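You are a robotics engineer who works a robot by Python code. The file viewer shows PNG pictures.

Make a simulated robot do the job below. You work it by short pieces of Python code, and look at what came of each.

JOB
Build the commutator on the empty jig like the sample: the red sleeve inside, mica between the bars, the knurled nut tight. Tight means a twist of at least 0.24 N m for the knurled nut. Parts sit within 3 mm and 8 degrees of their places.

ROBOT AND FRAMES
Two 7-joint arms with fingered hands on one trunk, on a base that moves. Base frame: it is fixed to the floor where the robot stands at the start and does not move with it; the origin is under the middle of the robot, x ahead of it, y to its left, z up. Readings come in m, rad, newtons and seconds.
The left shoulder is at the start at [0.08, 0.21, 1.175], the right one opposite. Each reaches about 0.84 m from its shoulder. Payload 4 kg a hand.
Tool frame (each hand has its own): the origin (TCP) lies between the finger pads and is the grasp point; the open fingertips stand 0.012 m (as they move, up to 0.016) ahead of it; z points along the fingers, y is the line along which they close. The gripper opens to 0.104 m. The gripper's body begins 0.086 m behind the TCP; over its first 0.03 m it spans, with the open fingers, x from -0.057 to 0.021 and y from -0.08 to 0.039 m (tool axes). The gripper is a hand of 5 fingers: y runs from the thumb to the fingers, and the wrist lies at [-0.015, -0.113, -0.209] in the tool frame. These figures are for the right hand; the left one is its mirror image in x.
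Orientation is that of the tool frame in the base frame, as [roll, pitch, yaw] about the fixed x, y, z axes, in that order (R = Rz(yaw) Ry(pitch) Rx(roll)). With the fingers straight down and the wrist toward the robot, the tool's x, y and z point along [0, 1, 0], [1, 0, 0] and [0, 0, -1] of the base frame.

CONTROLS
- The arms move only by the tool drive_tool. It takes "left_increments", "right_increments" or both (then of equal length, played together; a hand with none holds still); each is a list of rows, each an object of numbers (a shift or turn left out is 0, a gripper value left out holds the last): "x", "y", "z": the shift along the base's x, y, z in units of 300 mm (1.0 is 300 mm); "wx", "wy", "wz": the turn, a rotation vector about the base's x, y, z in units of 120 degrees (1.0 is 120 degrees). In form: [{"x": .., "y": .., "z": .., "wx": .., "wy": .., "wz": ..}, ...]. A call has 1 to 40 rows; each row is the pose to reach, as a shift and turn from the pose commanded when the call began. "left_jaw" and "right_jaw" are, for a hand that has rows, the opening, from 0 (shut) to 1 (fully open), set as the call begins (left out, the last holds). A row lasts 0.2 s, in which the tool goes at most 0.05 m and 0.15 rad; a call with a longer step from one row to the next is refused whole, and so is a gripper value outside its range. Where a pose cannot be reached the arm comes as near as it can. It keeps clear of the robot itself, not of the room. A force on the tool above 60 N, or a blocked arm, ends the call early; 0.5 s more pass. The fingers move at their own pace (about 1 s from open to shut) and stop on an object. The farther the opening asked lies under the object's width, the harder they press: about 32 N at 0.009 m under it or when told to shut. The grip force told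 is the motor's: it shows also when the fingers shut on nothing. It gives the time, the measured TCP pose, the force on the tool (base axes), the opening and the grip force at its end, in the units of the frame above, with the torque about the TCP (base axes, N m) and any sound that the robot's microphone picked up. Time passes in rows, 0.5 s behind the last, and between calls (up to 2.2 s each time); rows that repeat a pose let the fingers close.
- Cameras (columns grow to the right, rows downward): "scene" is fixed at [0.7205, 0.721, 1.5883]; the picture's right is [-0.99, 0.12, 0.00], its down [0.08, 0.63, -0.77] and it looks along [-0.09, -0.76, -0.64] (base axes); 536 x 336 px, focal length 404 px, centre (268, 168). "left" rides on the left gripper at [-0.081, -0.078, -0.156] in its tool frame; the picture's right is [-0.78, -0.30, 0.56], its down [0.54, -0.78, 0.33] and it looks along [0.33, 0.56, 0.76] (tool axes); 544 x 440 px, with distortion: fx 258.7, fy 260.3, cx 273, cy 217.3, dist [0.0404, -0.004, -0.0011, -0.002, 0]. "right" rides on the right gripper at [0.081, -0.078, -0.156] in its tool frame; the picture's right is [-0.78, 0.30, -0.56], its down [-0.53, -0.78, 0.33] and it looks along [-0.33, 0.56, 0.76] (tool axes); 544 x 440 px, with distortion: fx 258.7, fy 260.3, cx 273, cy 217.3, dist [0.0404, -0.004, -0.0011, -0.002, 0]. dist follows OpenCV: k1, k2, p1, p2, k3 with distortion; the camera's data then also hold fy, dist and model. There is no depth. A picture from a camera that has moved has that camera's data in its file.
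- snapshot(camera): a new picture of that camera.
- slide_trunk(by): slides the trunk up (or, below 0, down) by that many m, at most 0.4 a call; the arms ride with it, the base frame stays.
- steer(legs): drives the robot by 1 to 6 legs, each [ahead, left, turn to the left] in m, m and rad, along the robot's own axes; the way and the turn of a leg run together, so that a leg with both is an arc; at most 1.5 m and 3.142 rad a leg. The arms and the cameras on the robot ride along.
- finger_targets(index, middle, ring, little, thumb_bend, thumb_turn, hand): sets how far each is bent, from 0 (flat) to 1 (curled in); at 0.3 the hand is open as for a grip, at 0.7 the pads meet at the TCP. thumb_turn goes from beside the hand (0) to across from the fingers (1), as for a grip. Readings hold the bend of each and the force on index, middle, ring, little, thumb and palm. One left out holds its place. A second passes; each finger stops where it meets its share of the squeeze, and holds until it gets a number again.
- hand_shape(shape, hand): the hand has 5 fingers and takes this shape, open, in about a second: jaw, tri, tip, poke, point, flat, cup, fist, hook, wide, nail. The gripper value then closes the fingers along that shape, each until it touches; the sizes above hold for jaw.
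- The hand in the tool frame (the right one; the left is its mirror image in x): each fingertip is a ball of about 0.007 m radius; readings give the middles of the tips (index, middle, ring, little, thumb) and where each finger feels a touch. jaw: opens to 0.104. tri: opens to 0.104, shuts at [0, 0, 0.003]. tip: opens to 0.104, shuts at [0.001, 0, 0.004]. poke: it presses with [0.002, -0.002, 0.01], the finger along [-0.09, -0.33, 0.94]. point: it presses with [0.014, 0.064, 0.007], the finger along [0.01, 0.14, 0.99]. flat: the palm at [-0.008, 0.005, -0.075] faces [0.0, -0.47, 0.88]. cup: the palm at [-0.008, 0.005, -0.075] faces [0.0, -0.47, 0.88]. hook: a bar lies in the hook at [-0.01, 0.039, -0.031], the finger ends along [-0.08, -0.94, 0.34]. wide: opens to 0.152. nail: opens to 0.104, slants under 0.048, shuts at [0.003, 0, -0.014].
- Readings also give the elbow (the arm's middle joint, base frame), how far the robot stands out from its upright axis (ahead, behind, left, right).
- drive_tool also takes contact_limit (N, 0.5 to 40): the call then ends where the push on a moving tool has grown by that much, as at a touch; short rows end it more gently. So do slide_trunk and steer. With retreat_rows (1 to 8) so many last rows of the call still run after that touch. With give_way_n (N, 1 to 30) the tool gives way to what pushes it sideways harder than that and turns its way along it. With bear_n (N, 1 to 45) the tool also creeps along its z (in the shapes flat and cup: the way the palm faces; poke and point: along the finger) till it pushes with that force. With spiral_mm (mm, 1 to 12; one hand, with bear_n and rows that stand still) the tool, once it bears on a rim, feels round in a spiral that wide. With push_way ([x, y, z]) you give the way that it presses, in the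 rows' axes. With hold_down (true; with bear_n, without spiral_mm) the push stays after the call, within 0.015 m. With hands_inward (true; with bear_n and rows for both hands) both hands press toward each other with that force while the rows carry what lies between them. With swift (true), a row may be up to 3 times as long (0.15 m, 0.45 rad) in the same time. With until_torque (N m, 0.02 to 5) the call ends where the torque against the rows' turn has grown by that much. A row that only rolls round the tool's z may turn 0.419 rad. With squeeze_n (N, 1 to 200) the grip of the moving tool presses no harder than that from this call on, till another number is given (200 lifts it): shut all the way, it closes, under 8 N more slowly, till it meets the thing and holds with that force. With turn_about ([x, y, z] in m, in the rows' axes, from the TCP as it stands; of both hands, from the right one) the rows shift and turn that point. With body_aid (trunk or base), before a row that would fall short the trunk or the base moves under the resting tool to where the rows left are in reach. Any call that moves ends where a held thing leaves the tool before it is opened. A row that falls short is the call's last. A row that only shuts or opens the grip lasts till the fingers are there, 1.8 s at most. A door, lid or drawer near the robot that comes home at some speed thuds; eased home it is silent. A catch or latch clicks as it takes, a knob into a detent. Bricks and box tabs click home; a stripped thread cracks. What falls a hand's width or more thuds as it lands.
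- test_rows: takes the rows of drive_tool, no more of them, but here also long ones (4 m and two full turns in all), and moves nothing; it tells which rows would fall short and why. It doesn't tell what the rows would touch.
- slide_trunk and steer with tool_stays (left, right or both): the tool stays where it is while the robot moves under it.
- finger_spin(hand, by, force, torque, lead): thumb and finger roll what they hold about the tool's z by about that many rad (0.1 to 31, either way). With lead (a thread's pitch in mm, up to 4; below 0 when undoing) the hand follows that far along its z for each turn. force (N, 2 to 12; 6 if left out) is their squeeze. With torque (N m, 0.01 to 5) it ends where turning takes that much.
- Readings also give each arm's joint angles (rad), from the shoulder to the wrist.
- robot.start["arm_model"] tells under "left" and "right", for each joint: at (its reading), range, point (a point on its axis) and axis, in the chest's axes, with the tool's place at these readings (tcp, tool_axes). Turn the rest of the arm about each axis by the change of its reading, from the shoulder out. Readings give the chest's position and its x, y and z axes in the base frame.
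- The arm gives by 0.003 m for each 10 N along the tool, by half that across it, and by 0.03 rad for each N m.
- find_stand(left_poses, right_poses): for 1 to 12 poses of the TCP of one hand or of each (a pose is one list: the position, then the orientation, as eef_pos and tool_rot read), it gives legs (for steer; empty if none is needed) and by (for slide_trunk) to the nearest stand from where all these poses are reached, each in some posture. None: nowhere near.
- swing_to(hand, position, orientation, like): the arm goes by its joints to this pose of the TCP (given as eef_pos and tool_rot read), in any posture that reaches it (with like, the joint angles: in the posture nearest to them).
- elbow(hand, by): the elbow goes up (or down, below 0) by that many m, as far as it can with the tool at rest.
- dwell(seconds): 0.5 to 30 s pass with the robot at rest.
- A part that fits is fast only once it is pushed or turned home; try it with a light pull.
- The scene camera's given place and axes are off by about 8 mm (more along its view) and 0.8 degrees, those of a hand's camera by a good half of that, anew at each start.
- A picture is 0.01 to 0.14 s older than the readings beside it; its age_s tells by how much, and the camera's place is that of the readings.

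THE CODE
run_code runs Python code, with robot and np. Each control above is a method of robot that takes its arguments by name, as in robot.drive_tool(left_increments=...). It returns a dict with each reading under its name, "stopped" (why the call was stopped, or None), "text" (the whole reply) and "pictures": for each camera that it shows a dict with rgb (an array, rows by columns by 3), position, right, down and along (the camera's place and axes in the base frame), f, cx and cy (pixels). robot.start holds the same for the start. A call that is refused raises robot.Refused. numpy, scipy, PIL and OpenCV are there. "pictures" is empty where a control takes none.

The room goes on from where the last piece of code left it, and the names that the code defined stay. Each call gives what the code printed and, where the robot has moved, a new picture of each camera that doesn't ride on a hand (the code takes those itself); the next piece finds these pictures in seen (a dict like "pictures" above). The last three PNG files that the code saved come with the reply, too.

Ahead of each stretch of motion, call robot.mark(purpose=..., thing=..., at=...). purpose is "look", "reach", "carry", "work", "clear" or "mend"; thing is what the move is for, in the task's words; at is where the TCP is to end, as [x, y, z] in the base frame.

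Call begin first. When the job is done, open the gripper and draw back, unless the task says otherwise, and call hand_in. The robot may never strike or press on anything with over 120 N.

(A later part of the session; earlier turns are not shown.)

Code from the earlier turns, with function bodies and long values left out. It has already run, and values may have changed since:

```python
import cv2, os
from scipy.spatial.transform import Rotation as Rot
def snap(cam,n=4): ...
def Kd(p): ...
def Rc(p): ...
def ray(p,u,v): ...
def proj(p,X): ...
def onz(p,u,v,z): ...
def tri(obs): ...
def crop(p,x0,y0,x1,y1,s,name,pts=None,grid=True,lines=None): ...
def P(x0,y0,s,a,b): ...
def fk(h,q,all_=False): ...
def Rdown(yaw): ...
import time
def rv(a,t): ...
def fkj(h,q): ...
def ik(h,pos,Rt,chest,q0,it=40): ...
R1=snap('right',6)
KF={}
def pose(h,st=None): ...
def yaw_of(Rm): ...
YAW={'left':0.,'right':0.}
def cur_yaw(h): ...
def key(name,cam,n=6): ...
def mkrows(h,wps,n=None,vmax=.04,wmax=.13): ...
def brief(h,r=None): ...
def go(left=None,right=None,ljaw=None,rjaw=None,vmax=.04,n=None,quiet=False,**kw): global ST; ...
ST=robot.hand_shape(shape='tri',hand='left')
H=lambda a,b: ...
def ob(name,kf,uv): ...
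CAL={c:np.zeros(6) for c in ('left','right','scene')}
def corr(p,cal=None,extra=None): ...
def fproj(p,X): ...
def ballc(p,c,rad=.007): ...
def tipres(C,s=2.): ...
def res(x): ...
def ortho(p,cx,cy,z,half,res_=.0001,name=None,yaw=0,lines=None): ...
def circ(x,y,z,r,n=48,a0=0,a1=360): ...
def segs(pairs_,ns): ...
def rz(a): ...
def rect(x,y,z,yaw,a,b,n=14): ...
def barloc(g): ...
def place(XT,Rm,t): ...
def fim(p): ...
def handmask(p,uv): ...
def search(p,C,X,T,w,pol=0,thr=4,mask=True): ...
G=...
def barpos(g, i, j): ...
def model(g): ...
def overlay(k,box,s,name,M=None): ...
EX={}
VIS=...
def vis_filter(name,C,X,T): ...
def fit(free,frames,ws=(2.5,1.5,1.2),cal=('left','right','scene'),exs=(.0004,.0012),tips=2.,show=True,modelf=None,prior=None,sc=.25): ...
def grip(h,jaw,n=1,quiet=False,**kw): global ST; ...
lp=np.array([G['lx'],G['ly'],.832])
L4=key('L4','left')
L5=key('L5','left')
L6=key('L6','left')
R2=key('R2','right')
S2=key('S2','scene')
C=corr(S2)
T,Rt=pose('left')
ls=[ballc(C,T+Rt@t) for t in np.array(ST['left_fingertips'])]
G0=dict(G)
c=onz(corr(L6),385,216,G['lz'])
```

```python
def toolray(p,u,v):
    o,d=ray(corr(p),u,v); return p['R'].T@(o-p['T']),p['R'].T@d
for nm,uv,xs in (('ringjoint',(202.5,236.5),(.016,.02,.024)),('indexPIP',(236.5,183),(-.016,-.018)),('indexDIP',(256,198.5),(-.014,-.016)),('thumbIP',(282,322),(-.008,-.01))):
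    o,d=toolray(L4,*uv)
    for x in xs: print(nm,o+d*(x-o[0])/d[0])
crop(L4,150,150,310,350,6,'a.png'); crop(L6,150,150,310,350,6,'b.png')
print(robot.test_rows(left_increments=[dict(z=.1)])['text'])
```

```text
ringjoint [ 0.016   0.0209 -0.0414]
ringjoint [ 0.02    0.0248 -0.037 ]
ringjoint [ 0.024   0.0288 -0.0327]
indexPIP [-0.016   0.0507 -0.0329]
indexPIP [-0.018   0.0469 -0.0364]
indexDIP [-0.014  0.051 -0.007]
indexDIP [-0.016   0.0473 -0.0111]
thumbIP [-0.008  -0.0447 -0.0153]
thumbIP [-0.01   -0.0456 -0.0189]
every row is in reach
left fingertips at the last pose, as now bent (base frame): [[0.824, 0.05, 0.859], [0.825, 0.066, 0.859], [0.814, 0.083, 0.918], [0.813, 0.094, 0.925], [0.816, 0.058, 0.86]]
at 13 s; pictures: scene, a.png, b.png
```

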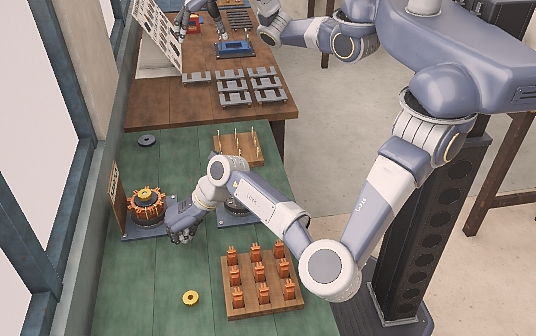

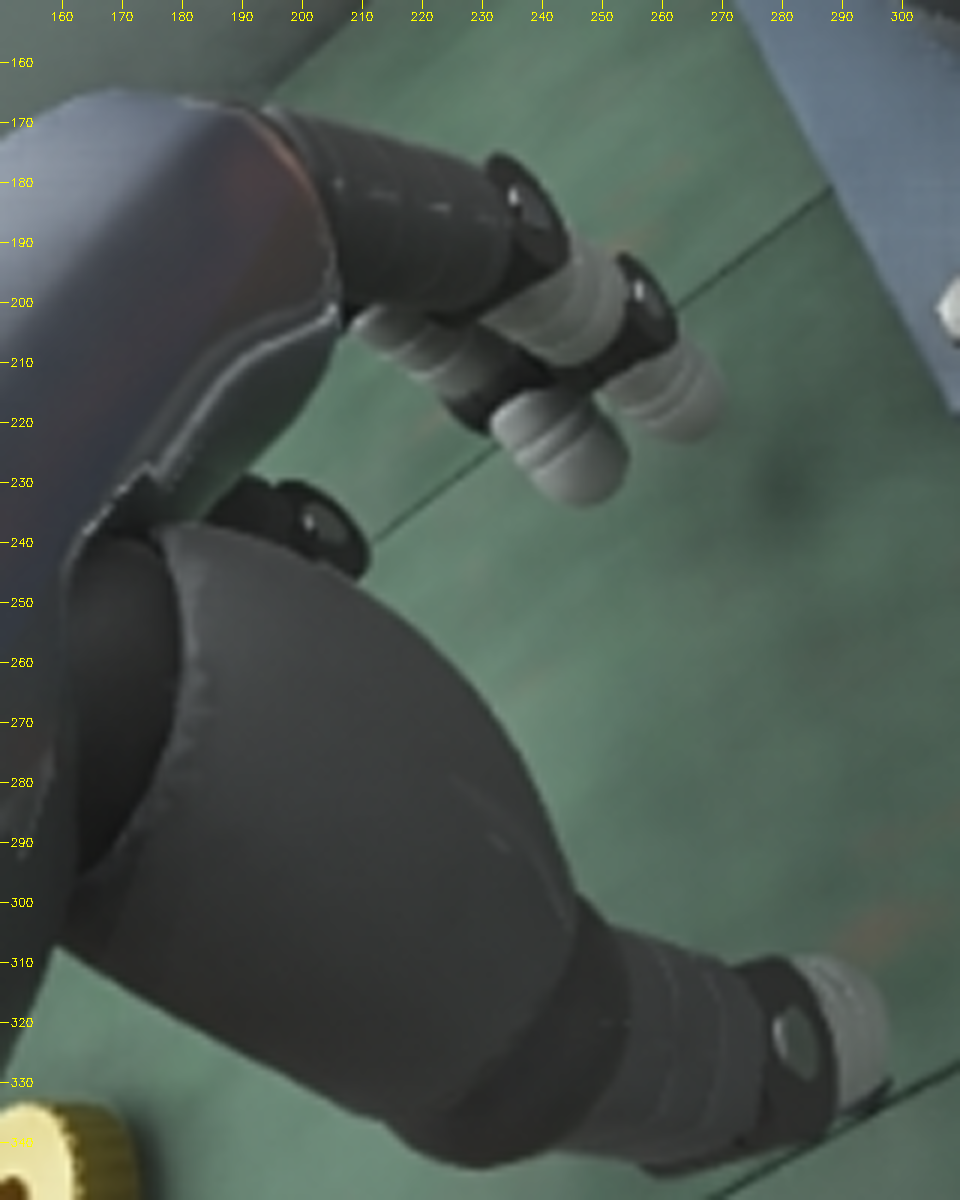

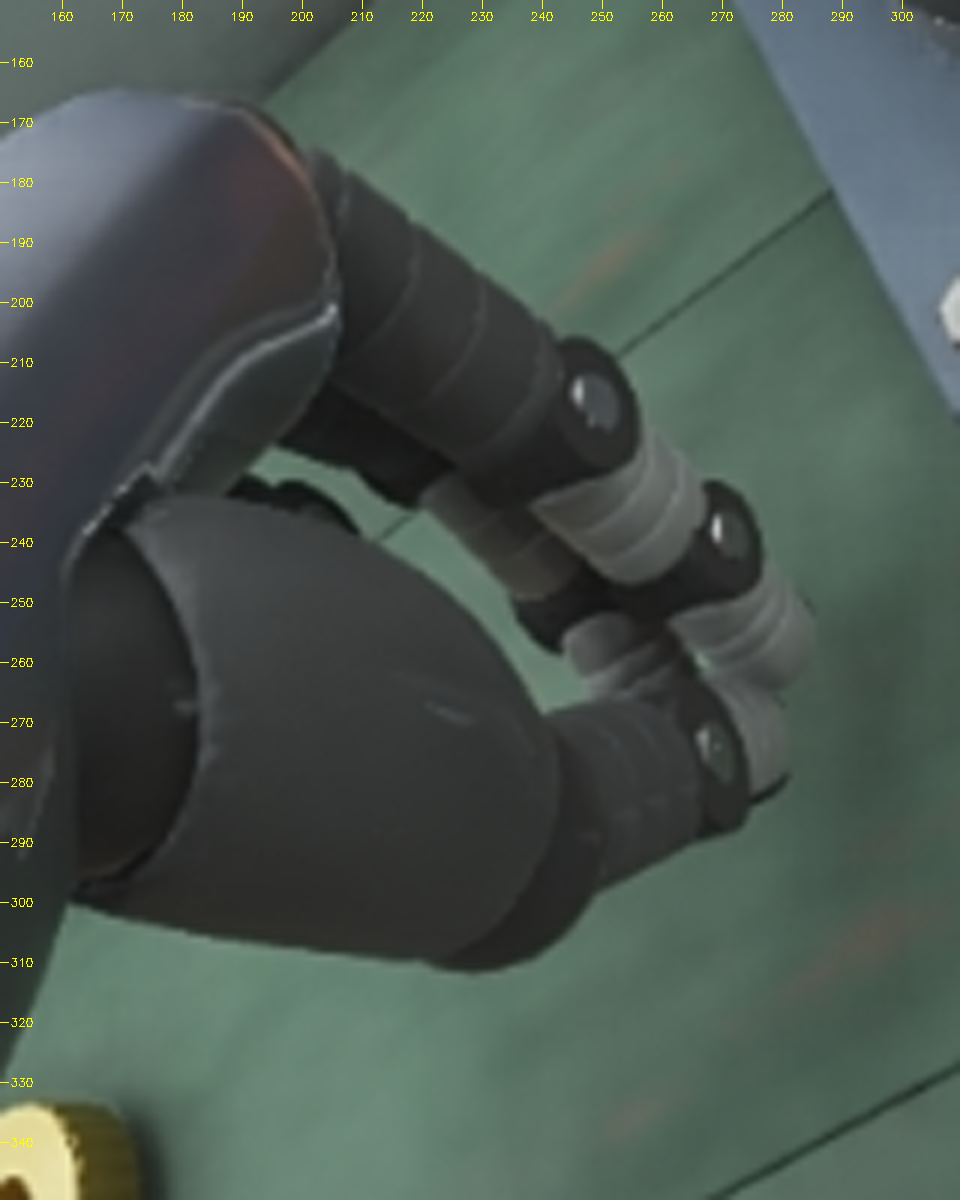

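```python
lp=np.array([G['lx'],G['ly'],.832])
robot.mark(purpose='mend',thing='red sleeve',at=lp.tolist())
p,_=pose('left')
go(left=[(p+[0,0,.035],5),(lp+[0,.03,.055],30),(lp+[0,0,.045],40)],ljaw=.68,vmax=.03)
L7=key('L7','left'); overlay('L7',(180,0,544,440),2.5,'a.png')
```

```text
l t 14.9 p [ 0.8081 -0.0263  0.8753] yaw 39.9 tz [-0.0024  0.0019] F [0.2, 0.1, -0.9] M [0.04, -0.01, -0.02] op 0.0712 gf 0.1 ff [0.0, 0.1, 0.0, 0.0, 0.0, 0.0] q [-0.    1.11 -1.27  1.29  0.4  -1.86  1.74] stop None
   > left joints allow a turn about the tool's z of: [3.316, -1.396]
at 15 s; pictures: scene, a.png
```

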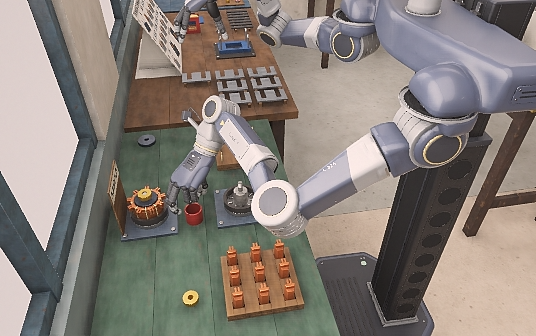

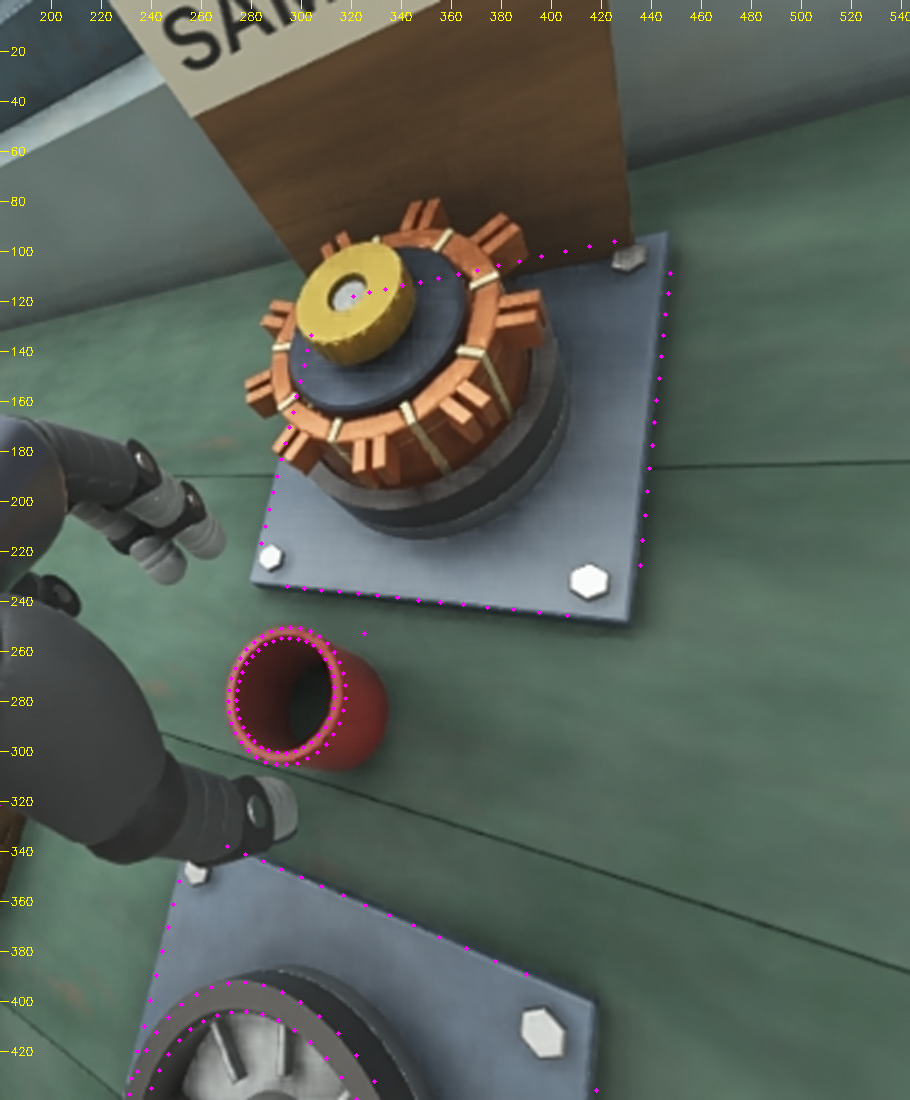

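```python
G.update(l0x=G0['lx'],l0y=G0['ly'],sbr=.0385,sbz=.874,sph=np.radians(0),snz=.891,sdz=.877,jph=0.)
for k in VIS:
    if k!='L6': VIS[k]=[{'lo':'lo0','li':'li0'}.get(n,n) for n in VIS[k]]
model0=model
def model(g):
    M=model0(g)
    M['lo0']=circ(g['l0x'],g['l0y'],g['lz'],g['lo'],36)+(1,); M['li0']=circ(g['l0x'],g['l0y'],g['lz'],g['li'],36)+(-1,)
    bl=barloc(g); bl=(bl[0][:-9],bl[1][:-9])
    for k in range(9):
        a=g['syaw']+g['sph']+np.radians(-90+40*k); Rb=rz(a)
        M['sb%d'%k]=place(bl,Rb,np.array([g['sx'],g['sy'],g['sbz']])+Rb@[g['sbr'],0,0])+(1,)
    M['sno']=circ(g['sx'],g['sy'],g['snz'],g['no'],30)+(1,)
    M['sri']=circ(g['sx'],g['sy'],g['rz'],g['ro'],40)+(0,)
    return M
ortho(corr(L7),G['sx'],G['sy'],.874,.055,name='a.png');ortho(corr(R1),G['sx'],G['sy'],.874,.055,name='b.png')
overlay('L7',(260,60,420,220),6,'c.png')
```

```text
at 15 s; pictures: a.png, b.png, c.png
```

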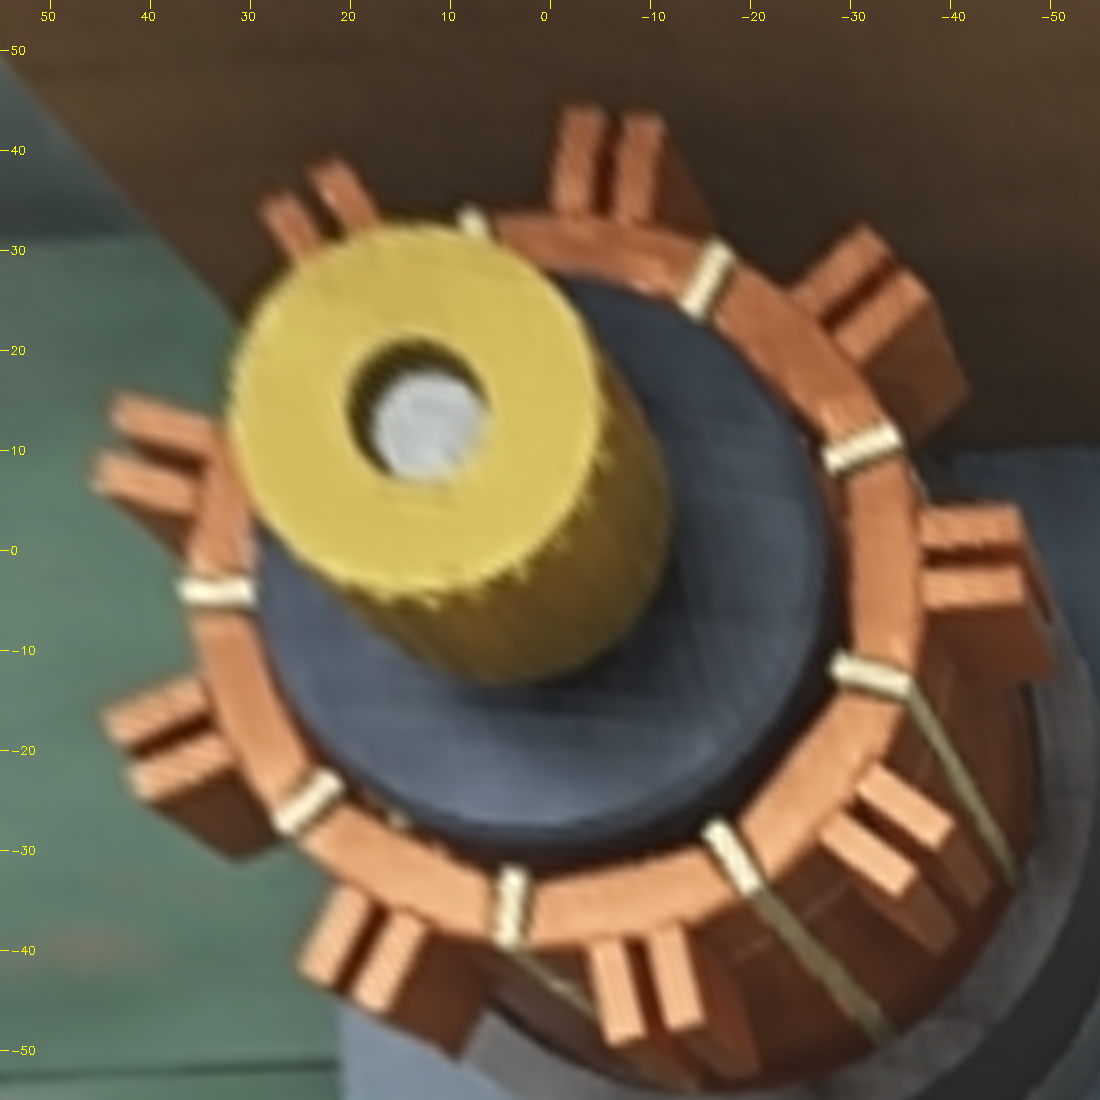

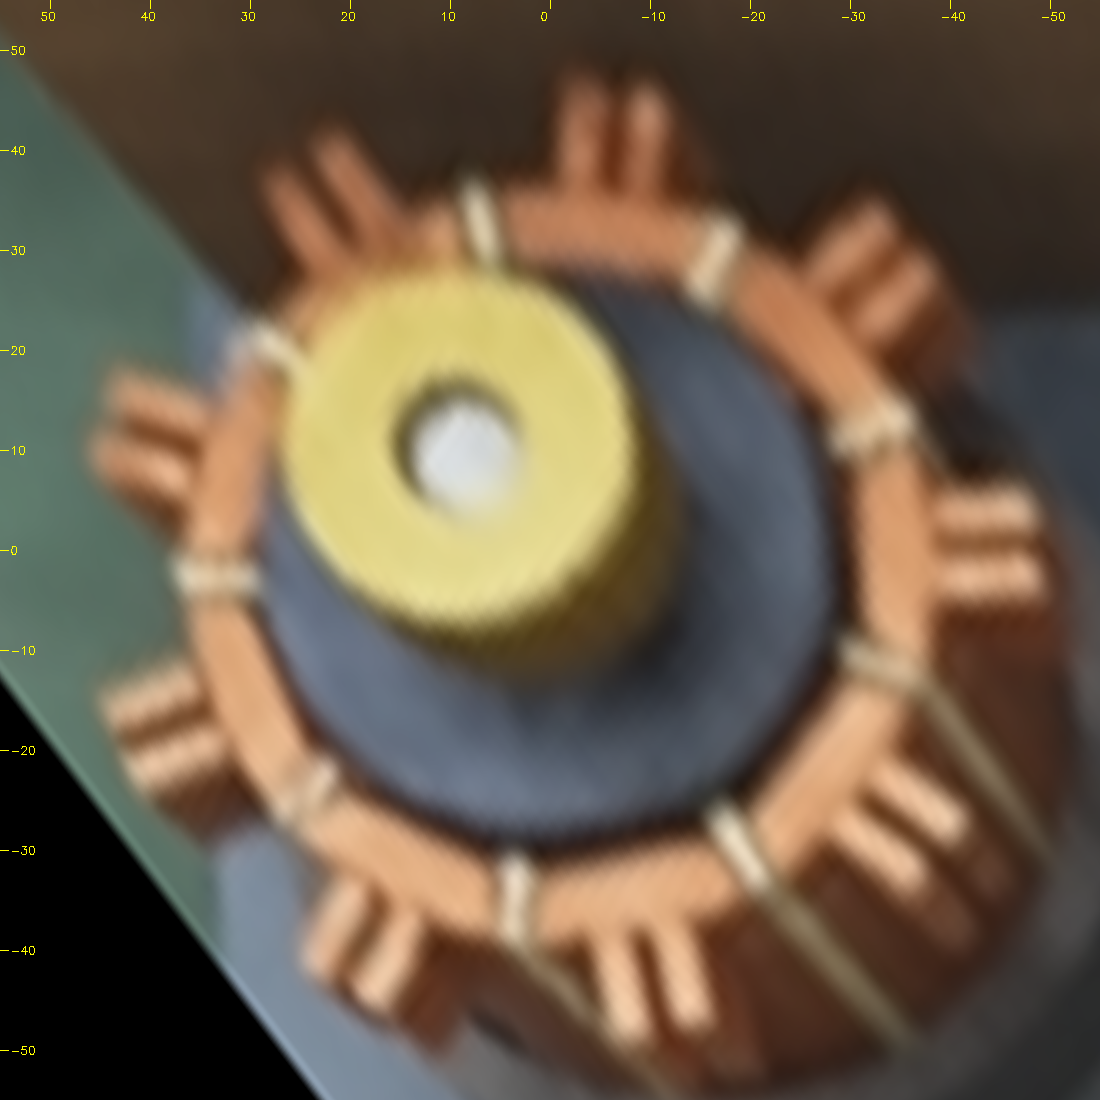

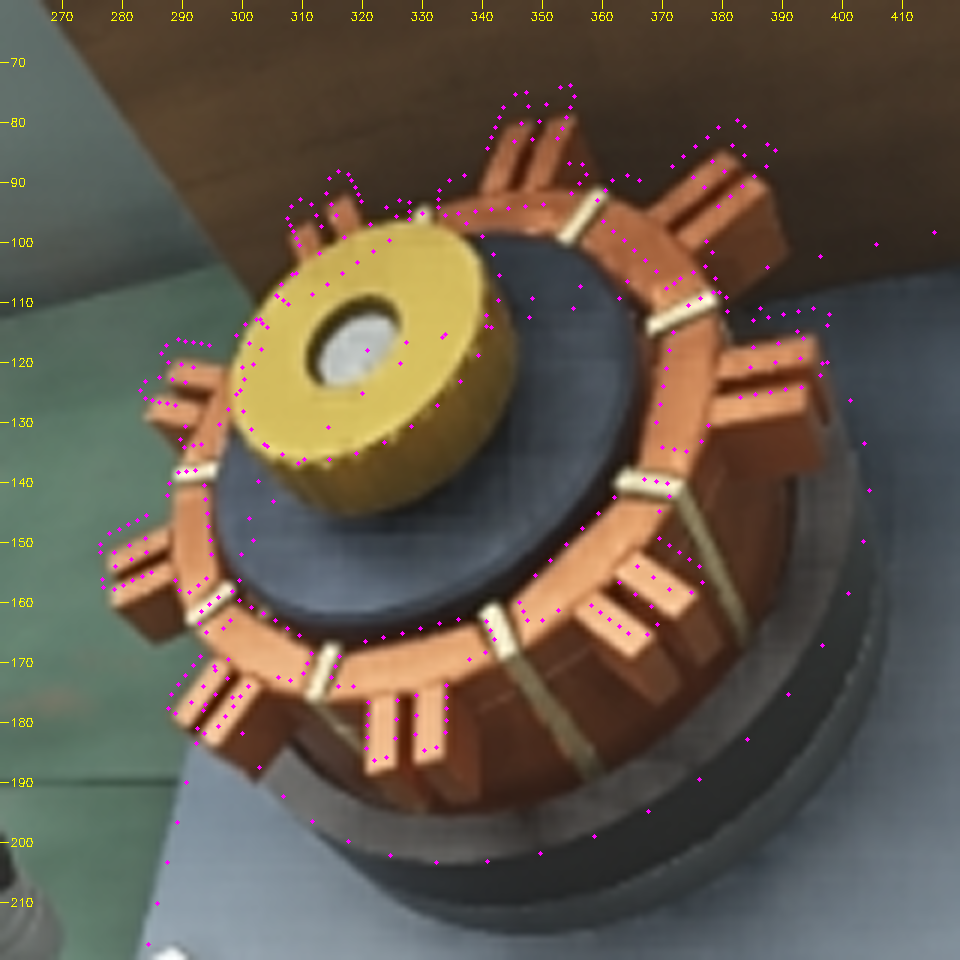

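```python
G.update(sbr=.0373,sbz=.8722,sx=G['sx']-.0003,sy=G['sy'],sph=np.radians(-.5))
sb=['sb%d'%k for k in range(9)]
VIS['L6']=['lo','li','splate','jplate','no','ni','sno','ro','brack']+[sb[k] for k in (0,6,7,8,5)]
VIS['L7']=['lo','li','splate','jplate','sno','ro','ri']+[sb[k] for k in (0,1,2,5,6,7,8)]
VIS['L3']+=['sno']+[sb[k] for k in (0,1,5,6,7,8)]
VIS['R1']+=['sno']+sb
VIS['R0']+=['sno']
t0=time.time()
fr=[n for n in G if n not in('sdz','jph')]
r=fit(fr,list(VIS),ws=(2.5,1.5,1.2)); print(time.time()-t0)
overlay('L7',(240,60,440,340),4,'c.png')
```

```text
jx=680.32(0.47) jy=-59.15(0.50) jyaw=2.73(0.12) pz=808.62(0.79) ph=69.57(0.08) rz=839.25(0.79) ro=46.93(0.08) ri=40.14(0.09) hz=859.97(0.89) hr=17.23(0.09) tz=889.75(0.89) tr=4.98(0.12) sx=920.26(0.50) sy=-47.88(0.48) syaw=2.79(0.11) lx=805.89(0.47) ly=-29.43(0.48) lz=839.07(0.78) lo=22.18(0.06) li=19.05(0.05) nx=812.59(0.52) ny=213.36(0.51) nz=815.32(0.79) no=16.70(0.05) ni=5.98(0.13) dx=962.17(1.00) dy=-397.49(0.92) dz=810.27(1.27) do=28.64(0.30) bx=658.82(0.49) by=190.14(0.54) bz=819.41(0.80) byaw=2.64(0.07) ba=81.58(0.10) bb=77.52(0.10) mx=671.22(0.63) my=-299.87(0.58) mz=821.56(0.97) myaw=2.65(0.15) ma=70.83(0.16) mb=77.62(0.17) fw=5.01(0.03) fwi=1.27(0.03) fl=9.84(0.38) fz=0.38(0.07) xo=-2.00(0.50) wo=10.85(0.07) xs=-7.68(0.38) xi=-15.05(0.39) sd=7.96(0.27) btz=857.03(0.77) bpx=55.05(0.06) bpy=55.00(0.07) b0x=-0.03(0.09) b0y=-7.67(0.39) l0x=820.84(0.48) l0y=57.19(0.49) sbr=38.17(0.38) sbz=870.77(0.77) sph=-2.17(1.58) snz=891.39(0.77)
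left [ 6.1507  0.6752 -4.1837  0.551   3.846  -6.6909] [0.5102 0.4861 0.735  1.0898 0.834  0.9486]
right [  2.2809   1.8268   2.3885  -8.6193   2.7063 -12.0707] [0.7569 0.7192 0.9478 1.5214 1.6537 1.4126]
scene [ 5.8753  1.7617  2.6904 -4.0527 13.386   7.8895] [1.9936 2.2451 1.3407 1.9715 1.8078 1.5512]
L0 548 mad 0.14 [ 0.15  0.16 -0.2   0.43  1.21 -0.26]
L1 102 mad 0.10 [-0.12  0.28  0.02 -0.84 -0.6   0.79]
L2 566 mad 0.13 [ 0.11 -0.39  0.67  0.64 -0.39 -0.35]
L3 556 mad 0.13 [-0.21  0.19  0.52 -1.33 -0.79  0.53]
R0 399 mad 0.16 [-0.1   0.01 -0.24  0.1  -0.79  0.58]
R1 426 mad 0.14 [-0.04  0.05  0.24 -0.44  0.6  -0.86]
S0 438 mad 0.19 [0. 0. 0. 0. 0. 0.]
L6 366 mad 0.15 [-0.52 -0.16 -0.78 -0.01 -0.35 -1.46]
L7 414 mad 0.15 [ 0.52  0.18 -0.39  0.66  0.75  0.53]
44.45841407775879
at 15 s; pictures: c.png
```

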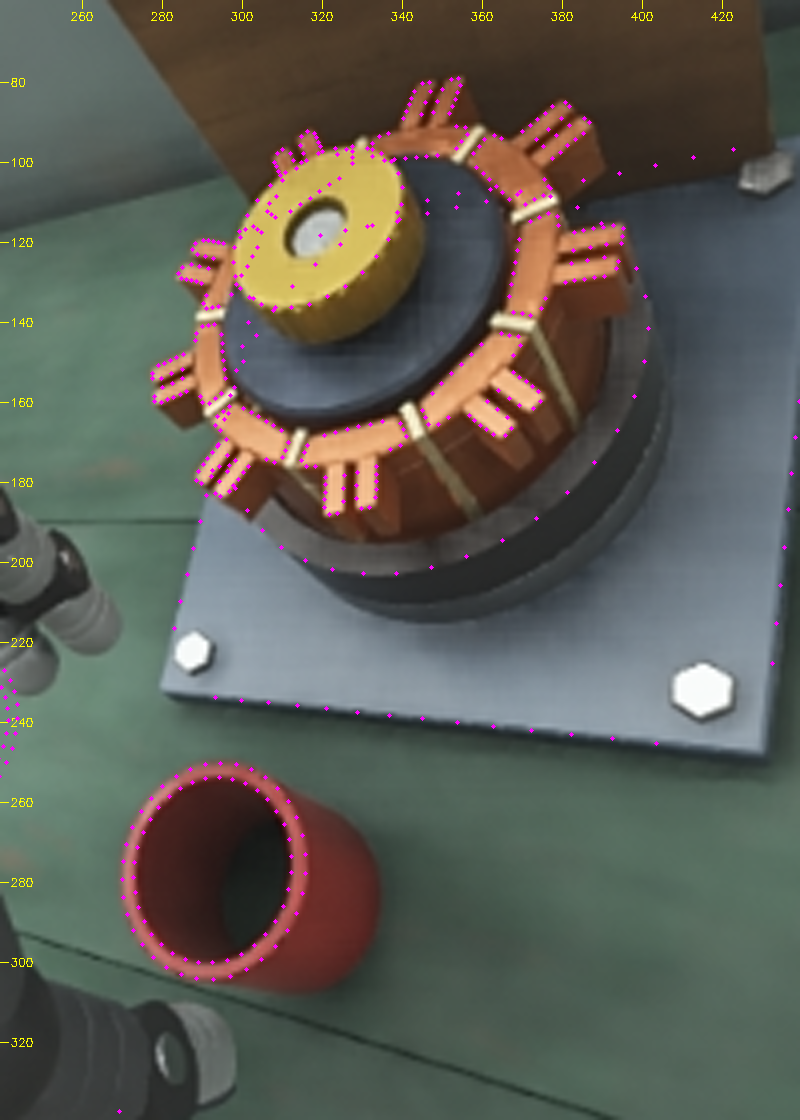

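```python
for k in ('L4','L5','L6','R1','R2'):
    p=KF[k]; print(k,p['position'],p['along'],p['right'],p['T'])
def shift(a,b,box):
    x0,y0,x1,y1=box; A=cv2.cvtColor(a['rgb'],cv2.COLOR_RGB2GRAY).astype(np.float32)[y0:y1,x0:x1];B=cv2.cvtColor(b['rgb'],cv2.COLOR_RGB2GRAY).astype(np.float32)[y0:y1,x0:x1]
    W=np.eye(2,3,dtype=np.float32); cv2.findTransformECC(A,B,W,cv2.MOTION_TRANSLATION); return W[:,2]
X=[G['sx'],G['sy'],.87]
print(shift(L4,L5,(260,10,400,150)),fproj(corr(L5),X)-fproj(corr(L4),X),shift(R1,R2,(0,60,120,180)),fproj(corr(R2),X)-fproj(corr(R1),X))
lp=np.array([G['lx'],G['ly'],.8325])
go(left=[(lp+[0,0,.02],40),(lp,40)],vmax=.012)
L8=key('L8','left'); overlay('L8',(180,150,400,370),4,'a.png')
```

```text
L4 [ 0.7443 -0.0238  0.9866] [ 0.5553  0.3339 -0.7617] [-0.294  -0.7779 -0.5554] [0.8203 0.0557 0.8325]
L5 [ 0.7443 -0.0239  0.987 ] [ 0.5556  0.3335 -0.7617] [-0.294  -0.7781 -0.5551] [0.8203 0.0555 0.833 ]
L6 [ 0.7443 -0.0239  0.987 ] [ 0.5556  0.3335 -0.7617] [-0.294  -0.7781 -0.5551] [0.8203 0.0555 0.833 ]
R1 [ 0.6662 -0.2619  1.3192] [ 0.5564 -0.3277 -0.7636] [ 0.3052 -0.7741  0.5546] [ 0.7439 -0.3432  1.1636]
R2 [ 0.6644 -0.2638  1.3183] [ 0.5584 -0.3292 -0.7615] [ 0.3045 -0.7725  0.5573] [ 0.7428 -0.3452  1.1625]
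[0.1672 0.8548] [[0.0831 0.783 ]] [-0.367 -0.271] [[-1.6379 -2.0543]]
l t 16.4 p [ 0.8066 -0.0312  0.8335] yaw 39.8 tz [0.0078 0.0026] F [-0.2, 0.2, 1.0] M [-0.01, 0.02, -0.01] op 0.0712 gf 0.0 ff [0.1, 0.0, 0.0, 0.0, 0.1, 0.0] q [-0.01  1.04 -1.32  1.25  0.36 -1.78  1.79] stop None
   > left joints allow a turn about the tool's z of: [3.316, -1.396]
at 16 s; pictures: scene, a.png
```

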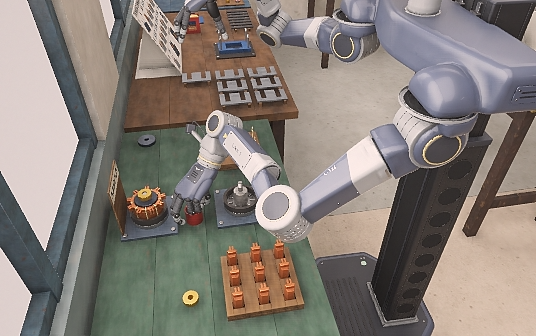

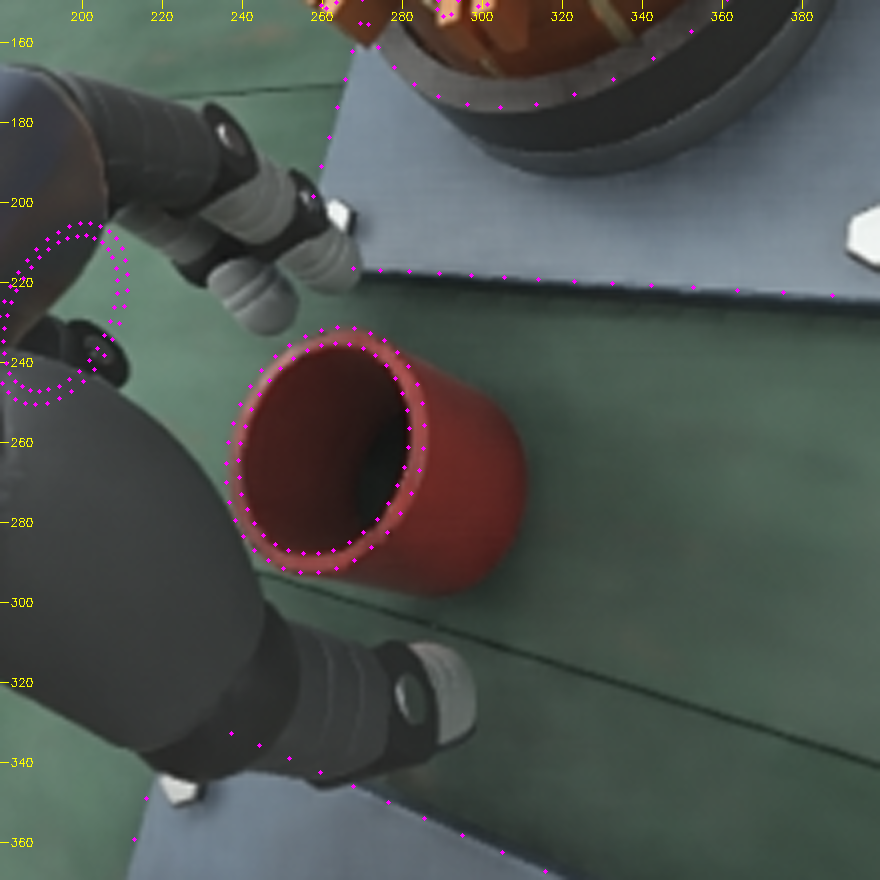

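```python
robot.mark(purpose='reach',thing='red sleeve',at=lp.tolist())
grip('left',0,squeeze_n=12); print(ST['left_fingertips'])
L9=key('L9','left'); overlay('L9',(180,150,400,370),4,'a.png')
print(ST['left_opening'])
```

```text
l t 18.7 p [ 0.8065 -0.031   0.8335] yaw 39.8 tz [0.0078 0.0026] F [0.3, 0.2, 0.3] M [-0.04, 0.0, -0.01] op 0.0379 gf 8.5 ff [4.8, 5.2, 0.0, 0.0, 9.8, 0.0] q [-0.01  1.04 -1.32  1.25  0.36 -1.78  1.79] stop None
   > left_mean force: [-0.08, 0.09, 0.06]
   > left_touch: [[-0.0076, 0.0206, 0.0039], [0.0084, 0.0196, 0.0051], -, -, [0.0004, -0.0241, 0.0025]]
   > right_mean force: [-0.11, 0.23, 0.02]
   > left joints allow a turn about the tool's z of: [3.316, -1.396]
[[-0.0084, 0.0239, 0.0048], [0.009, 0.0252, 0.0049], [0.0247, -0.0071, -0.0609], [0.0356, -0.0073, -0.0675], [-0.0001, -0.0295, 0.0028]]
0.0379
at 19 s; pictures: scene, a.png
```

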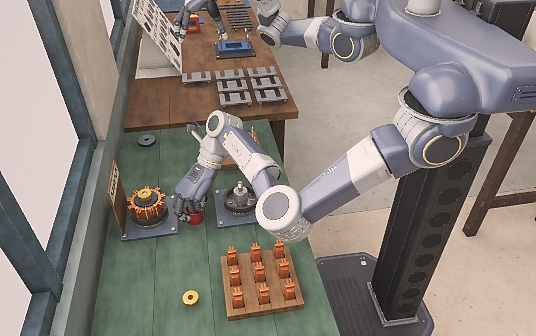

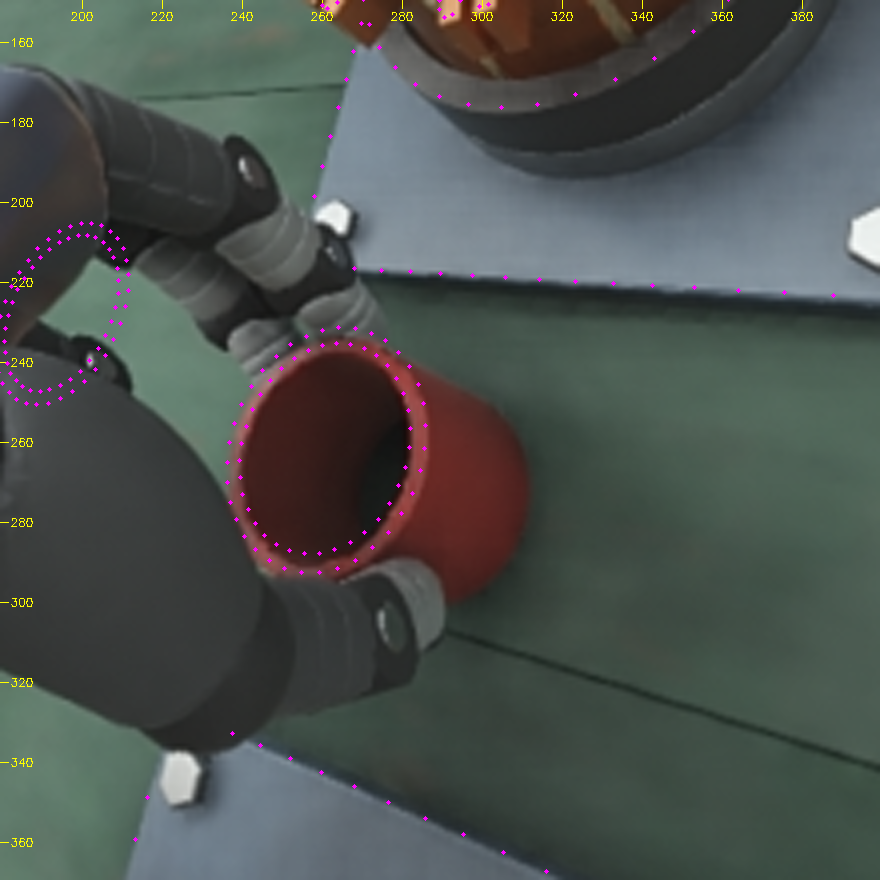

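```python
def handeye(h):
    ps=[p for p in KF.values() if p['cam']==h]
    t=np.mean([p['R'].T@(p['position']-p['T']) for p in ps],0); Rm=Rot.from_matrix([p['R'].T@Rc(p) for p in ps]).mean().as_matrix()
    return t+Rm@CAL[h][:3],Rm@cv2.Rodrigues(CAL[h][3:].copy())[0]
def vtool(k):
    p=KF[k]; C=corr(p,extra=EX.get(k)); t,Rm=handeye(p['cam']); Rt=C['_Rn']@Rm.T
    return C['position']-Rt@t,Rt
def localize(k,vis,ws=(3,1.5,1.2),show=False):
    VIS[k]=vis; fit([],[k],ws=ws,cal=(),exs=(.001,.002),show=show); return vtool(k)
for k in ('L2','L3','L6','L7'):
    T,Rt=vtool(k); print(k,(T-KF[k]['T'])*1000,Rot.from_matrix(Rt@KF[k]['R'].T).as_rotvec()*1000)
T,Rt=localize('L9',['splate','jplate','sno','sri']+[sb[k] for k in (0,1,5,6,7,8)],show=True); print(T,yaw_of(Rt),Rt[:,2])
CMD={'left':[T.copy(),40.],'right':[pose('right')[0],0.55]}
def mkrows(h,wps,n=None,vmax=.04,wmax=.13,tilt=None):
    from scipy.interpolate import PchipInterpolator
    p0,y0=CMD[h]
    pts=np.array([np.r_[p0,y0]]+[np.r_[p,y] for p,y in wps])
    seg=np.maximum(np.linalg.norm(np.diff(pts[:,:3],axis=0),axis=1)/vmax,np.abs(np.radians(np.diff(pts[:,3])))/wmax)+1e-6
    s=np.r_[0,np.cumsum(seg)]
    f=PchipInterpolator(s,pts) if len(pts)>2 else (lambda t:pts[0]+(pts[1]-pts[0])*t/s[-1])
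    N=n or max(1,int(np.ceil(s[-1]*1.1))+(s[-1]>1))
    while True:
        u=np.arange(1,N+1)/N; a=min(.5,1.5/N)
        g=np.where(u<a,u*u/(2*a),np.where(u>1-a,1-a-(1-u)**2/(2*a),u-a/2))/(1-a)
        Q=np.array([f(t*s[-1]) for t in g]); D=np.diff(np.vstack([pts[0],Q]),axis=0)
        if np.linalg.norm(D[:,:3],axis=1).max()<.048 and np.abs(np.radians(D[:,3])).max()<.145: break
        N+=1
    rows=[]
    for q,gg in zip(Q,g):
        w=np.array([0,0,np.radians(q[3]-y0)])
        if tilt is not None: w=(Rot.from_rotvec(np.array(tilt)*gg)*Rot.from_rotvec(w)).as_rotvec()
        w=w/np.radians(120); d=(q[:3]-p0)/.3
        rows.append(dict(x=float(d[0]),y=float(d[1]),z=float(d[2]),wx=float(w[0]),wy=float(w[1]),wz=float(w[2])))
    return rows
def go(left=None,right=None,ljaw=None,rjaw=None,vmax=.04,n=None,quiet=False,tilt=None,hold=0,**kw):
    global ST
    W={h:w for h,w in (('left',left),('right',right)) if w is not None}
    N=max(len(mkrows(h,w,n=n,vmax=vmax)) for h,w in W.items())
    a={h+'_increments':mkrows(h,w,n=N,vmax=vmax,tilt=tilt) for h,w in W.items()}
    a={k:v+[v[-1]]*hold for k,v in a.items()}
    if ljaw is not None: a['left_jaw']=ljaw
    if rjaw is not None: a['right_jaw']=rjaw
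    ST=robot.drive_tool(**a,**kw)
    for h,w in W.items():
        YAW[h]=w[-1][1]
        CMD[h]=[np.array(w[-1][0],float),float(w[-1][1])]
        if not quiet: brief(h); print('   reading - aim (mm)',np.round((pose(h)[0]-CMD[h][0])*1000,1))
    return ST
def brief(h,r=None):
    r=r or ST
    p,Rm=pose(h,r)
    print(h[0],'t',r['t'],'p',p,'yaw %.1f'%cur_yaw(h),'tz',Rm[:2,2],'F',r.get(h+'_mean force',r[h+'_ft_force']),'M',r[h+'_torque'],'op',r[h+'_opening'],'gf',r[h+'_grasp_force'],'ff',r[h+'_finger forces'],'q',np.round(r[h+'_joint angles'],2),'stop',r['stopped'])
    known=set(robot.start.keys())|{'left_mean force','right_mean force'}
    for l in r['text'].split('\n'):
        if l.split(':')[0] not in known: print('   >',l)
J=np.array([G['jx'],G['jy'],0])
tgt=J+[.0014,0,.899]
robot.mark(purpose='carry',thing='red sleeve',at=(J+[.0014,0,.8535]).tolist())
p=CMD['left'][0]
go(left=[(p+[-.004,-.001,.05],36),(p*.5+tgt*.5+[0,0,.068],20),(tgt+[.008,.002,.034],4),(tgt,2.6)],vmax=.03)
L10=key('L10','left'); overlay('L10',(180,150,420,390),4,'a.png')
```

```text
L2 [-0.0425 -0.5494  1.3115] [-1.2849 -1.5146  0.3504]
L3 [-0.9458 -0.4728  1.0099] [-0.68    0.0505 -1.0815]
L6 [ 0.9099  0.2696 -0.5025] [-0.2411 -2.4199  0.3565]
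L7 [ 1.0091 -0.9898  0.7945] [-0.2129 -0.8462  2.5873]

L9 309 mad 0.16 [ 0.1  -0.45 -1.05  1.42 -1.31 -1.28]
[ 0.8061 -0.0311  0.834 ] 39.87516044735094 [ 0.0065  0.0009 -1.    ]
l t 21.2 p [ 0.6792 -0.0595  0.8955] yaw 2.6 tz [0.0016 0.0001] F [0.4, 0.1, 0.0] M [0.02, 0.03, -0.01] op 0.0369 gf 8.3 ff [4.1, 4.8, 0.0, 0.0, 8.6, 0.1] q [ 0.17  1.06 -1.47  1.9   0.43 -1.83  1.51] stop None
   > left_touch: [[-0.0067, 0.0204, 0.0044], [0.0081, 0.0201, 0.0037], -, -, [0.0013, -0.0245, 0.0027]]
   > left joints allow a turn about the tool's z of: [4.189, -1.396]
   reading - aim (mm) [-2.5 -0.3 -3.5]
at 21 s; pictures: scene, a.png
```

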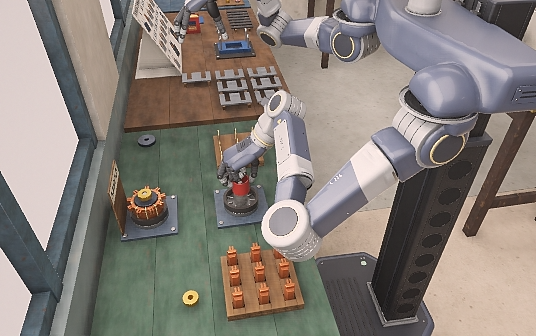

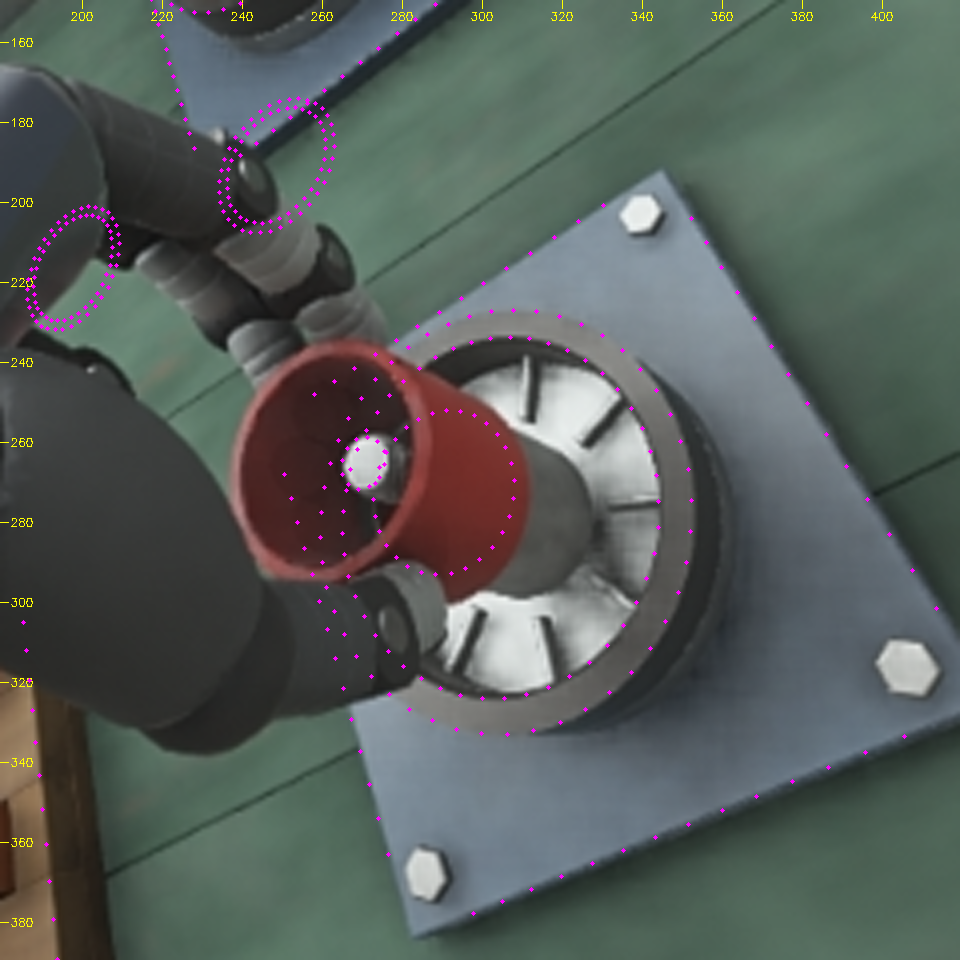

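```python
model1=model
G.update(hx=G['jx'],hy=G['jy'],hhz=.9,hh=.0385,hbx=0.,hby=0.)
def model(g):
    M=model1(g)
    M['h_lo']=circ(g['hx'],g['hy'],g['hhz'],g['lo'],36,-170,100)+(0,); M['h_li']=circ(g['hx'],g['hy'],g['hhz'],g['li'],48)+(-1,)
    M['h_lb']=circ(g['hx']+g['hbx'],g['hy']+g['hby'],g['hhz']-g['hh'],g['lo'],24,-150,-55)+(0,)
    M['ro_n']=circ(g['jx'],g['jy'],g['rz'],g['ro'],40,-190,10)+(0,); M['ri_n']=circ(g['jx'],g['jy'],g['rz'],g['ri'],40,-190,10)+(-1,)
    M['h_stud']=M['stud']
    return M
T,Rt=localize('L10',['jplate','ro_n','ri_n','h_stud','splate','mrack'],show=True); print(T,yaw_of(Rt),Rt[:,2])
G.update(hx=T[0]-.0014,hy=T[1],hhz=T[2]+.0051)
VIS['L10']=['h_lo','h_li','h_lb']
r=fit(['hx','hy','hh'],['L10'],cal=(),exs=None,ws=(3,1.5,1.2),prior={'hh':.001})
print('off',(G['hx']-G['jx'])*1000,(G['hy']-G['jy'])*1000,'bottom',G['hhz']-G['hh'])
M=model(G); overlay('L10',(220,210,370,340),7,'a.png',M={k:M[k] for k in ('h_lo','h_li','h_lb','ro_n','ri_n','stud')})
crop(seen['scene']|{},205,150,275,230,12,'b.png')
```

```text
L10 165 mad 0.15 [-0.64 -0.11  0.01 -0.98 -0.29 -0.24]
[ 0.6799 -0.0595  0.8977] 2.5591375887649788 [ 0.0003 -0.0006 -1.    ]
hx=678.97(0.10) hy=-57.93(0.10) hh=39.43(0.33)
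L10 106 mad 0.27 [-0.64 -0.11  0.01 -0.98 -0.29 -0.24]
off -1.348667220519295 1.2215445502239408 bottom 0.8634028298104175
at 21 s; pictures: a.png, b.png
```

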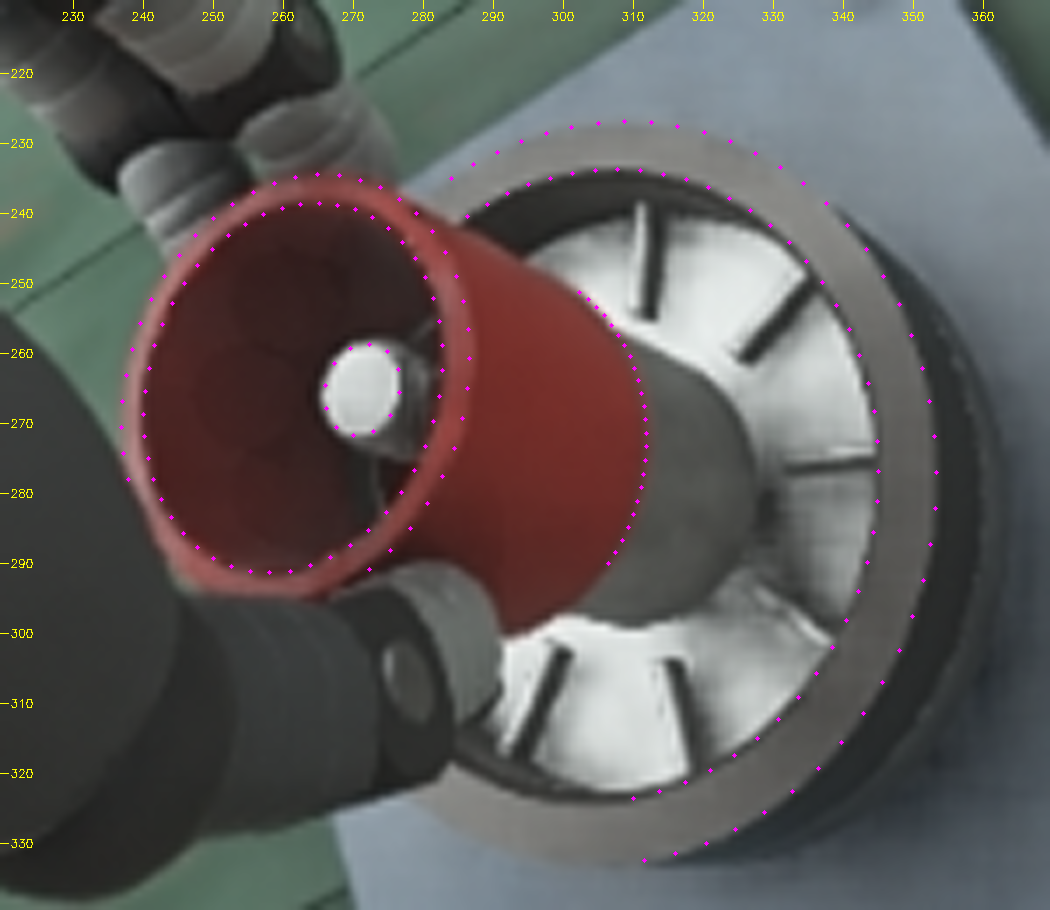

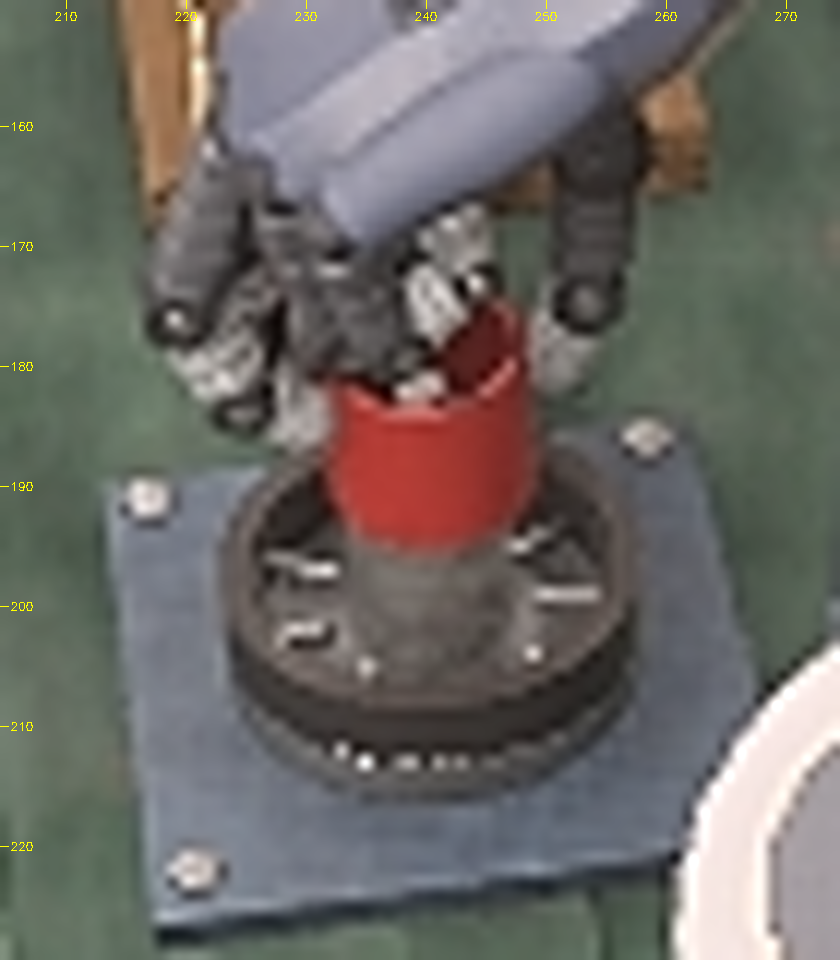

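```python
p=CMD['left'][0]+[.0015,-.0008,0]
robot.mark(purpose='carry',thing='red sleeve',at=(p+[0,0,-.043]).round(4).tolist())
go(left=[(p+[0,0,-.001],2.6),(p+[0,0,-.008],2.6),(p+[0,0,-.046],2.6)],vmax=.005,contact_limit=3)
L11=key('L11','left')
T,Rt=localize('L11',['jplate','ro_n','ri_n'],show=True); print(T,yaw_of(Rt),Rt[:,2])
overlay('L11',(200,200,400,360),5,'a.png',M={k:M[k] for k in ('ro_n','ri_n','stud','hub')})
```

```text
l t 24.3 p [ 0.6825 -0.0592  0.8558] yaw 2.6 tz [0.0016 0.0001] F [0.0, 0.6, 0.0] M [0.0, -0.05, 0.0] op 0.0367 gf 9.6 ff [4.7, 5.5, 0.1, 0.0, 9.8, 0.0] q [ 0.21  0.99 -1.58  1.85  0.35 -1.72  1.53] stop stopped in row 12 (left hand): the force on the tool changed by as much as was asked; the commanded pose now lies on the row's line, as far along as the tool got
   > left_touch: [[-0.0071, 0.0197, 0.0044], [0.0082, 0.019, 0.0046], -, -, [-0.0001, -0.0241, 0.003]]
   > left joints allow a turn about the tool's z of: [4.189, -1.571]
   > stopped in row 12 (left hand): the force on the tool changed by as much as was asked; the commanded pose now lies on the row's line, as far along as the tool got
   reading - aim (mm) [-0.7  0.8  2.8]

L11 81 mad 0.18 [-0.77 -1.21 -0.72  0.86  0.88  0.15]
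[ 0.6819 -0.06    0.8564] 2.5506147547029494 [ 0.0017 -0.0015 -1.    ]
at 24 s; pictures: scene, a.png
```

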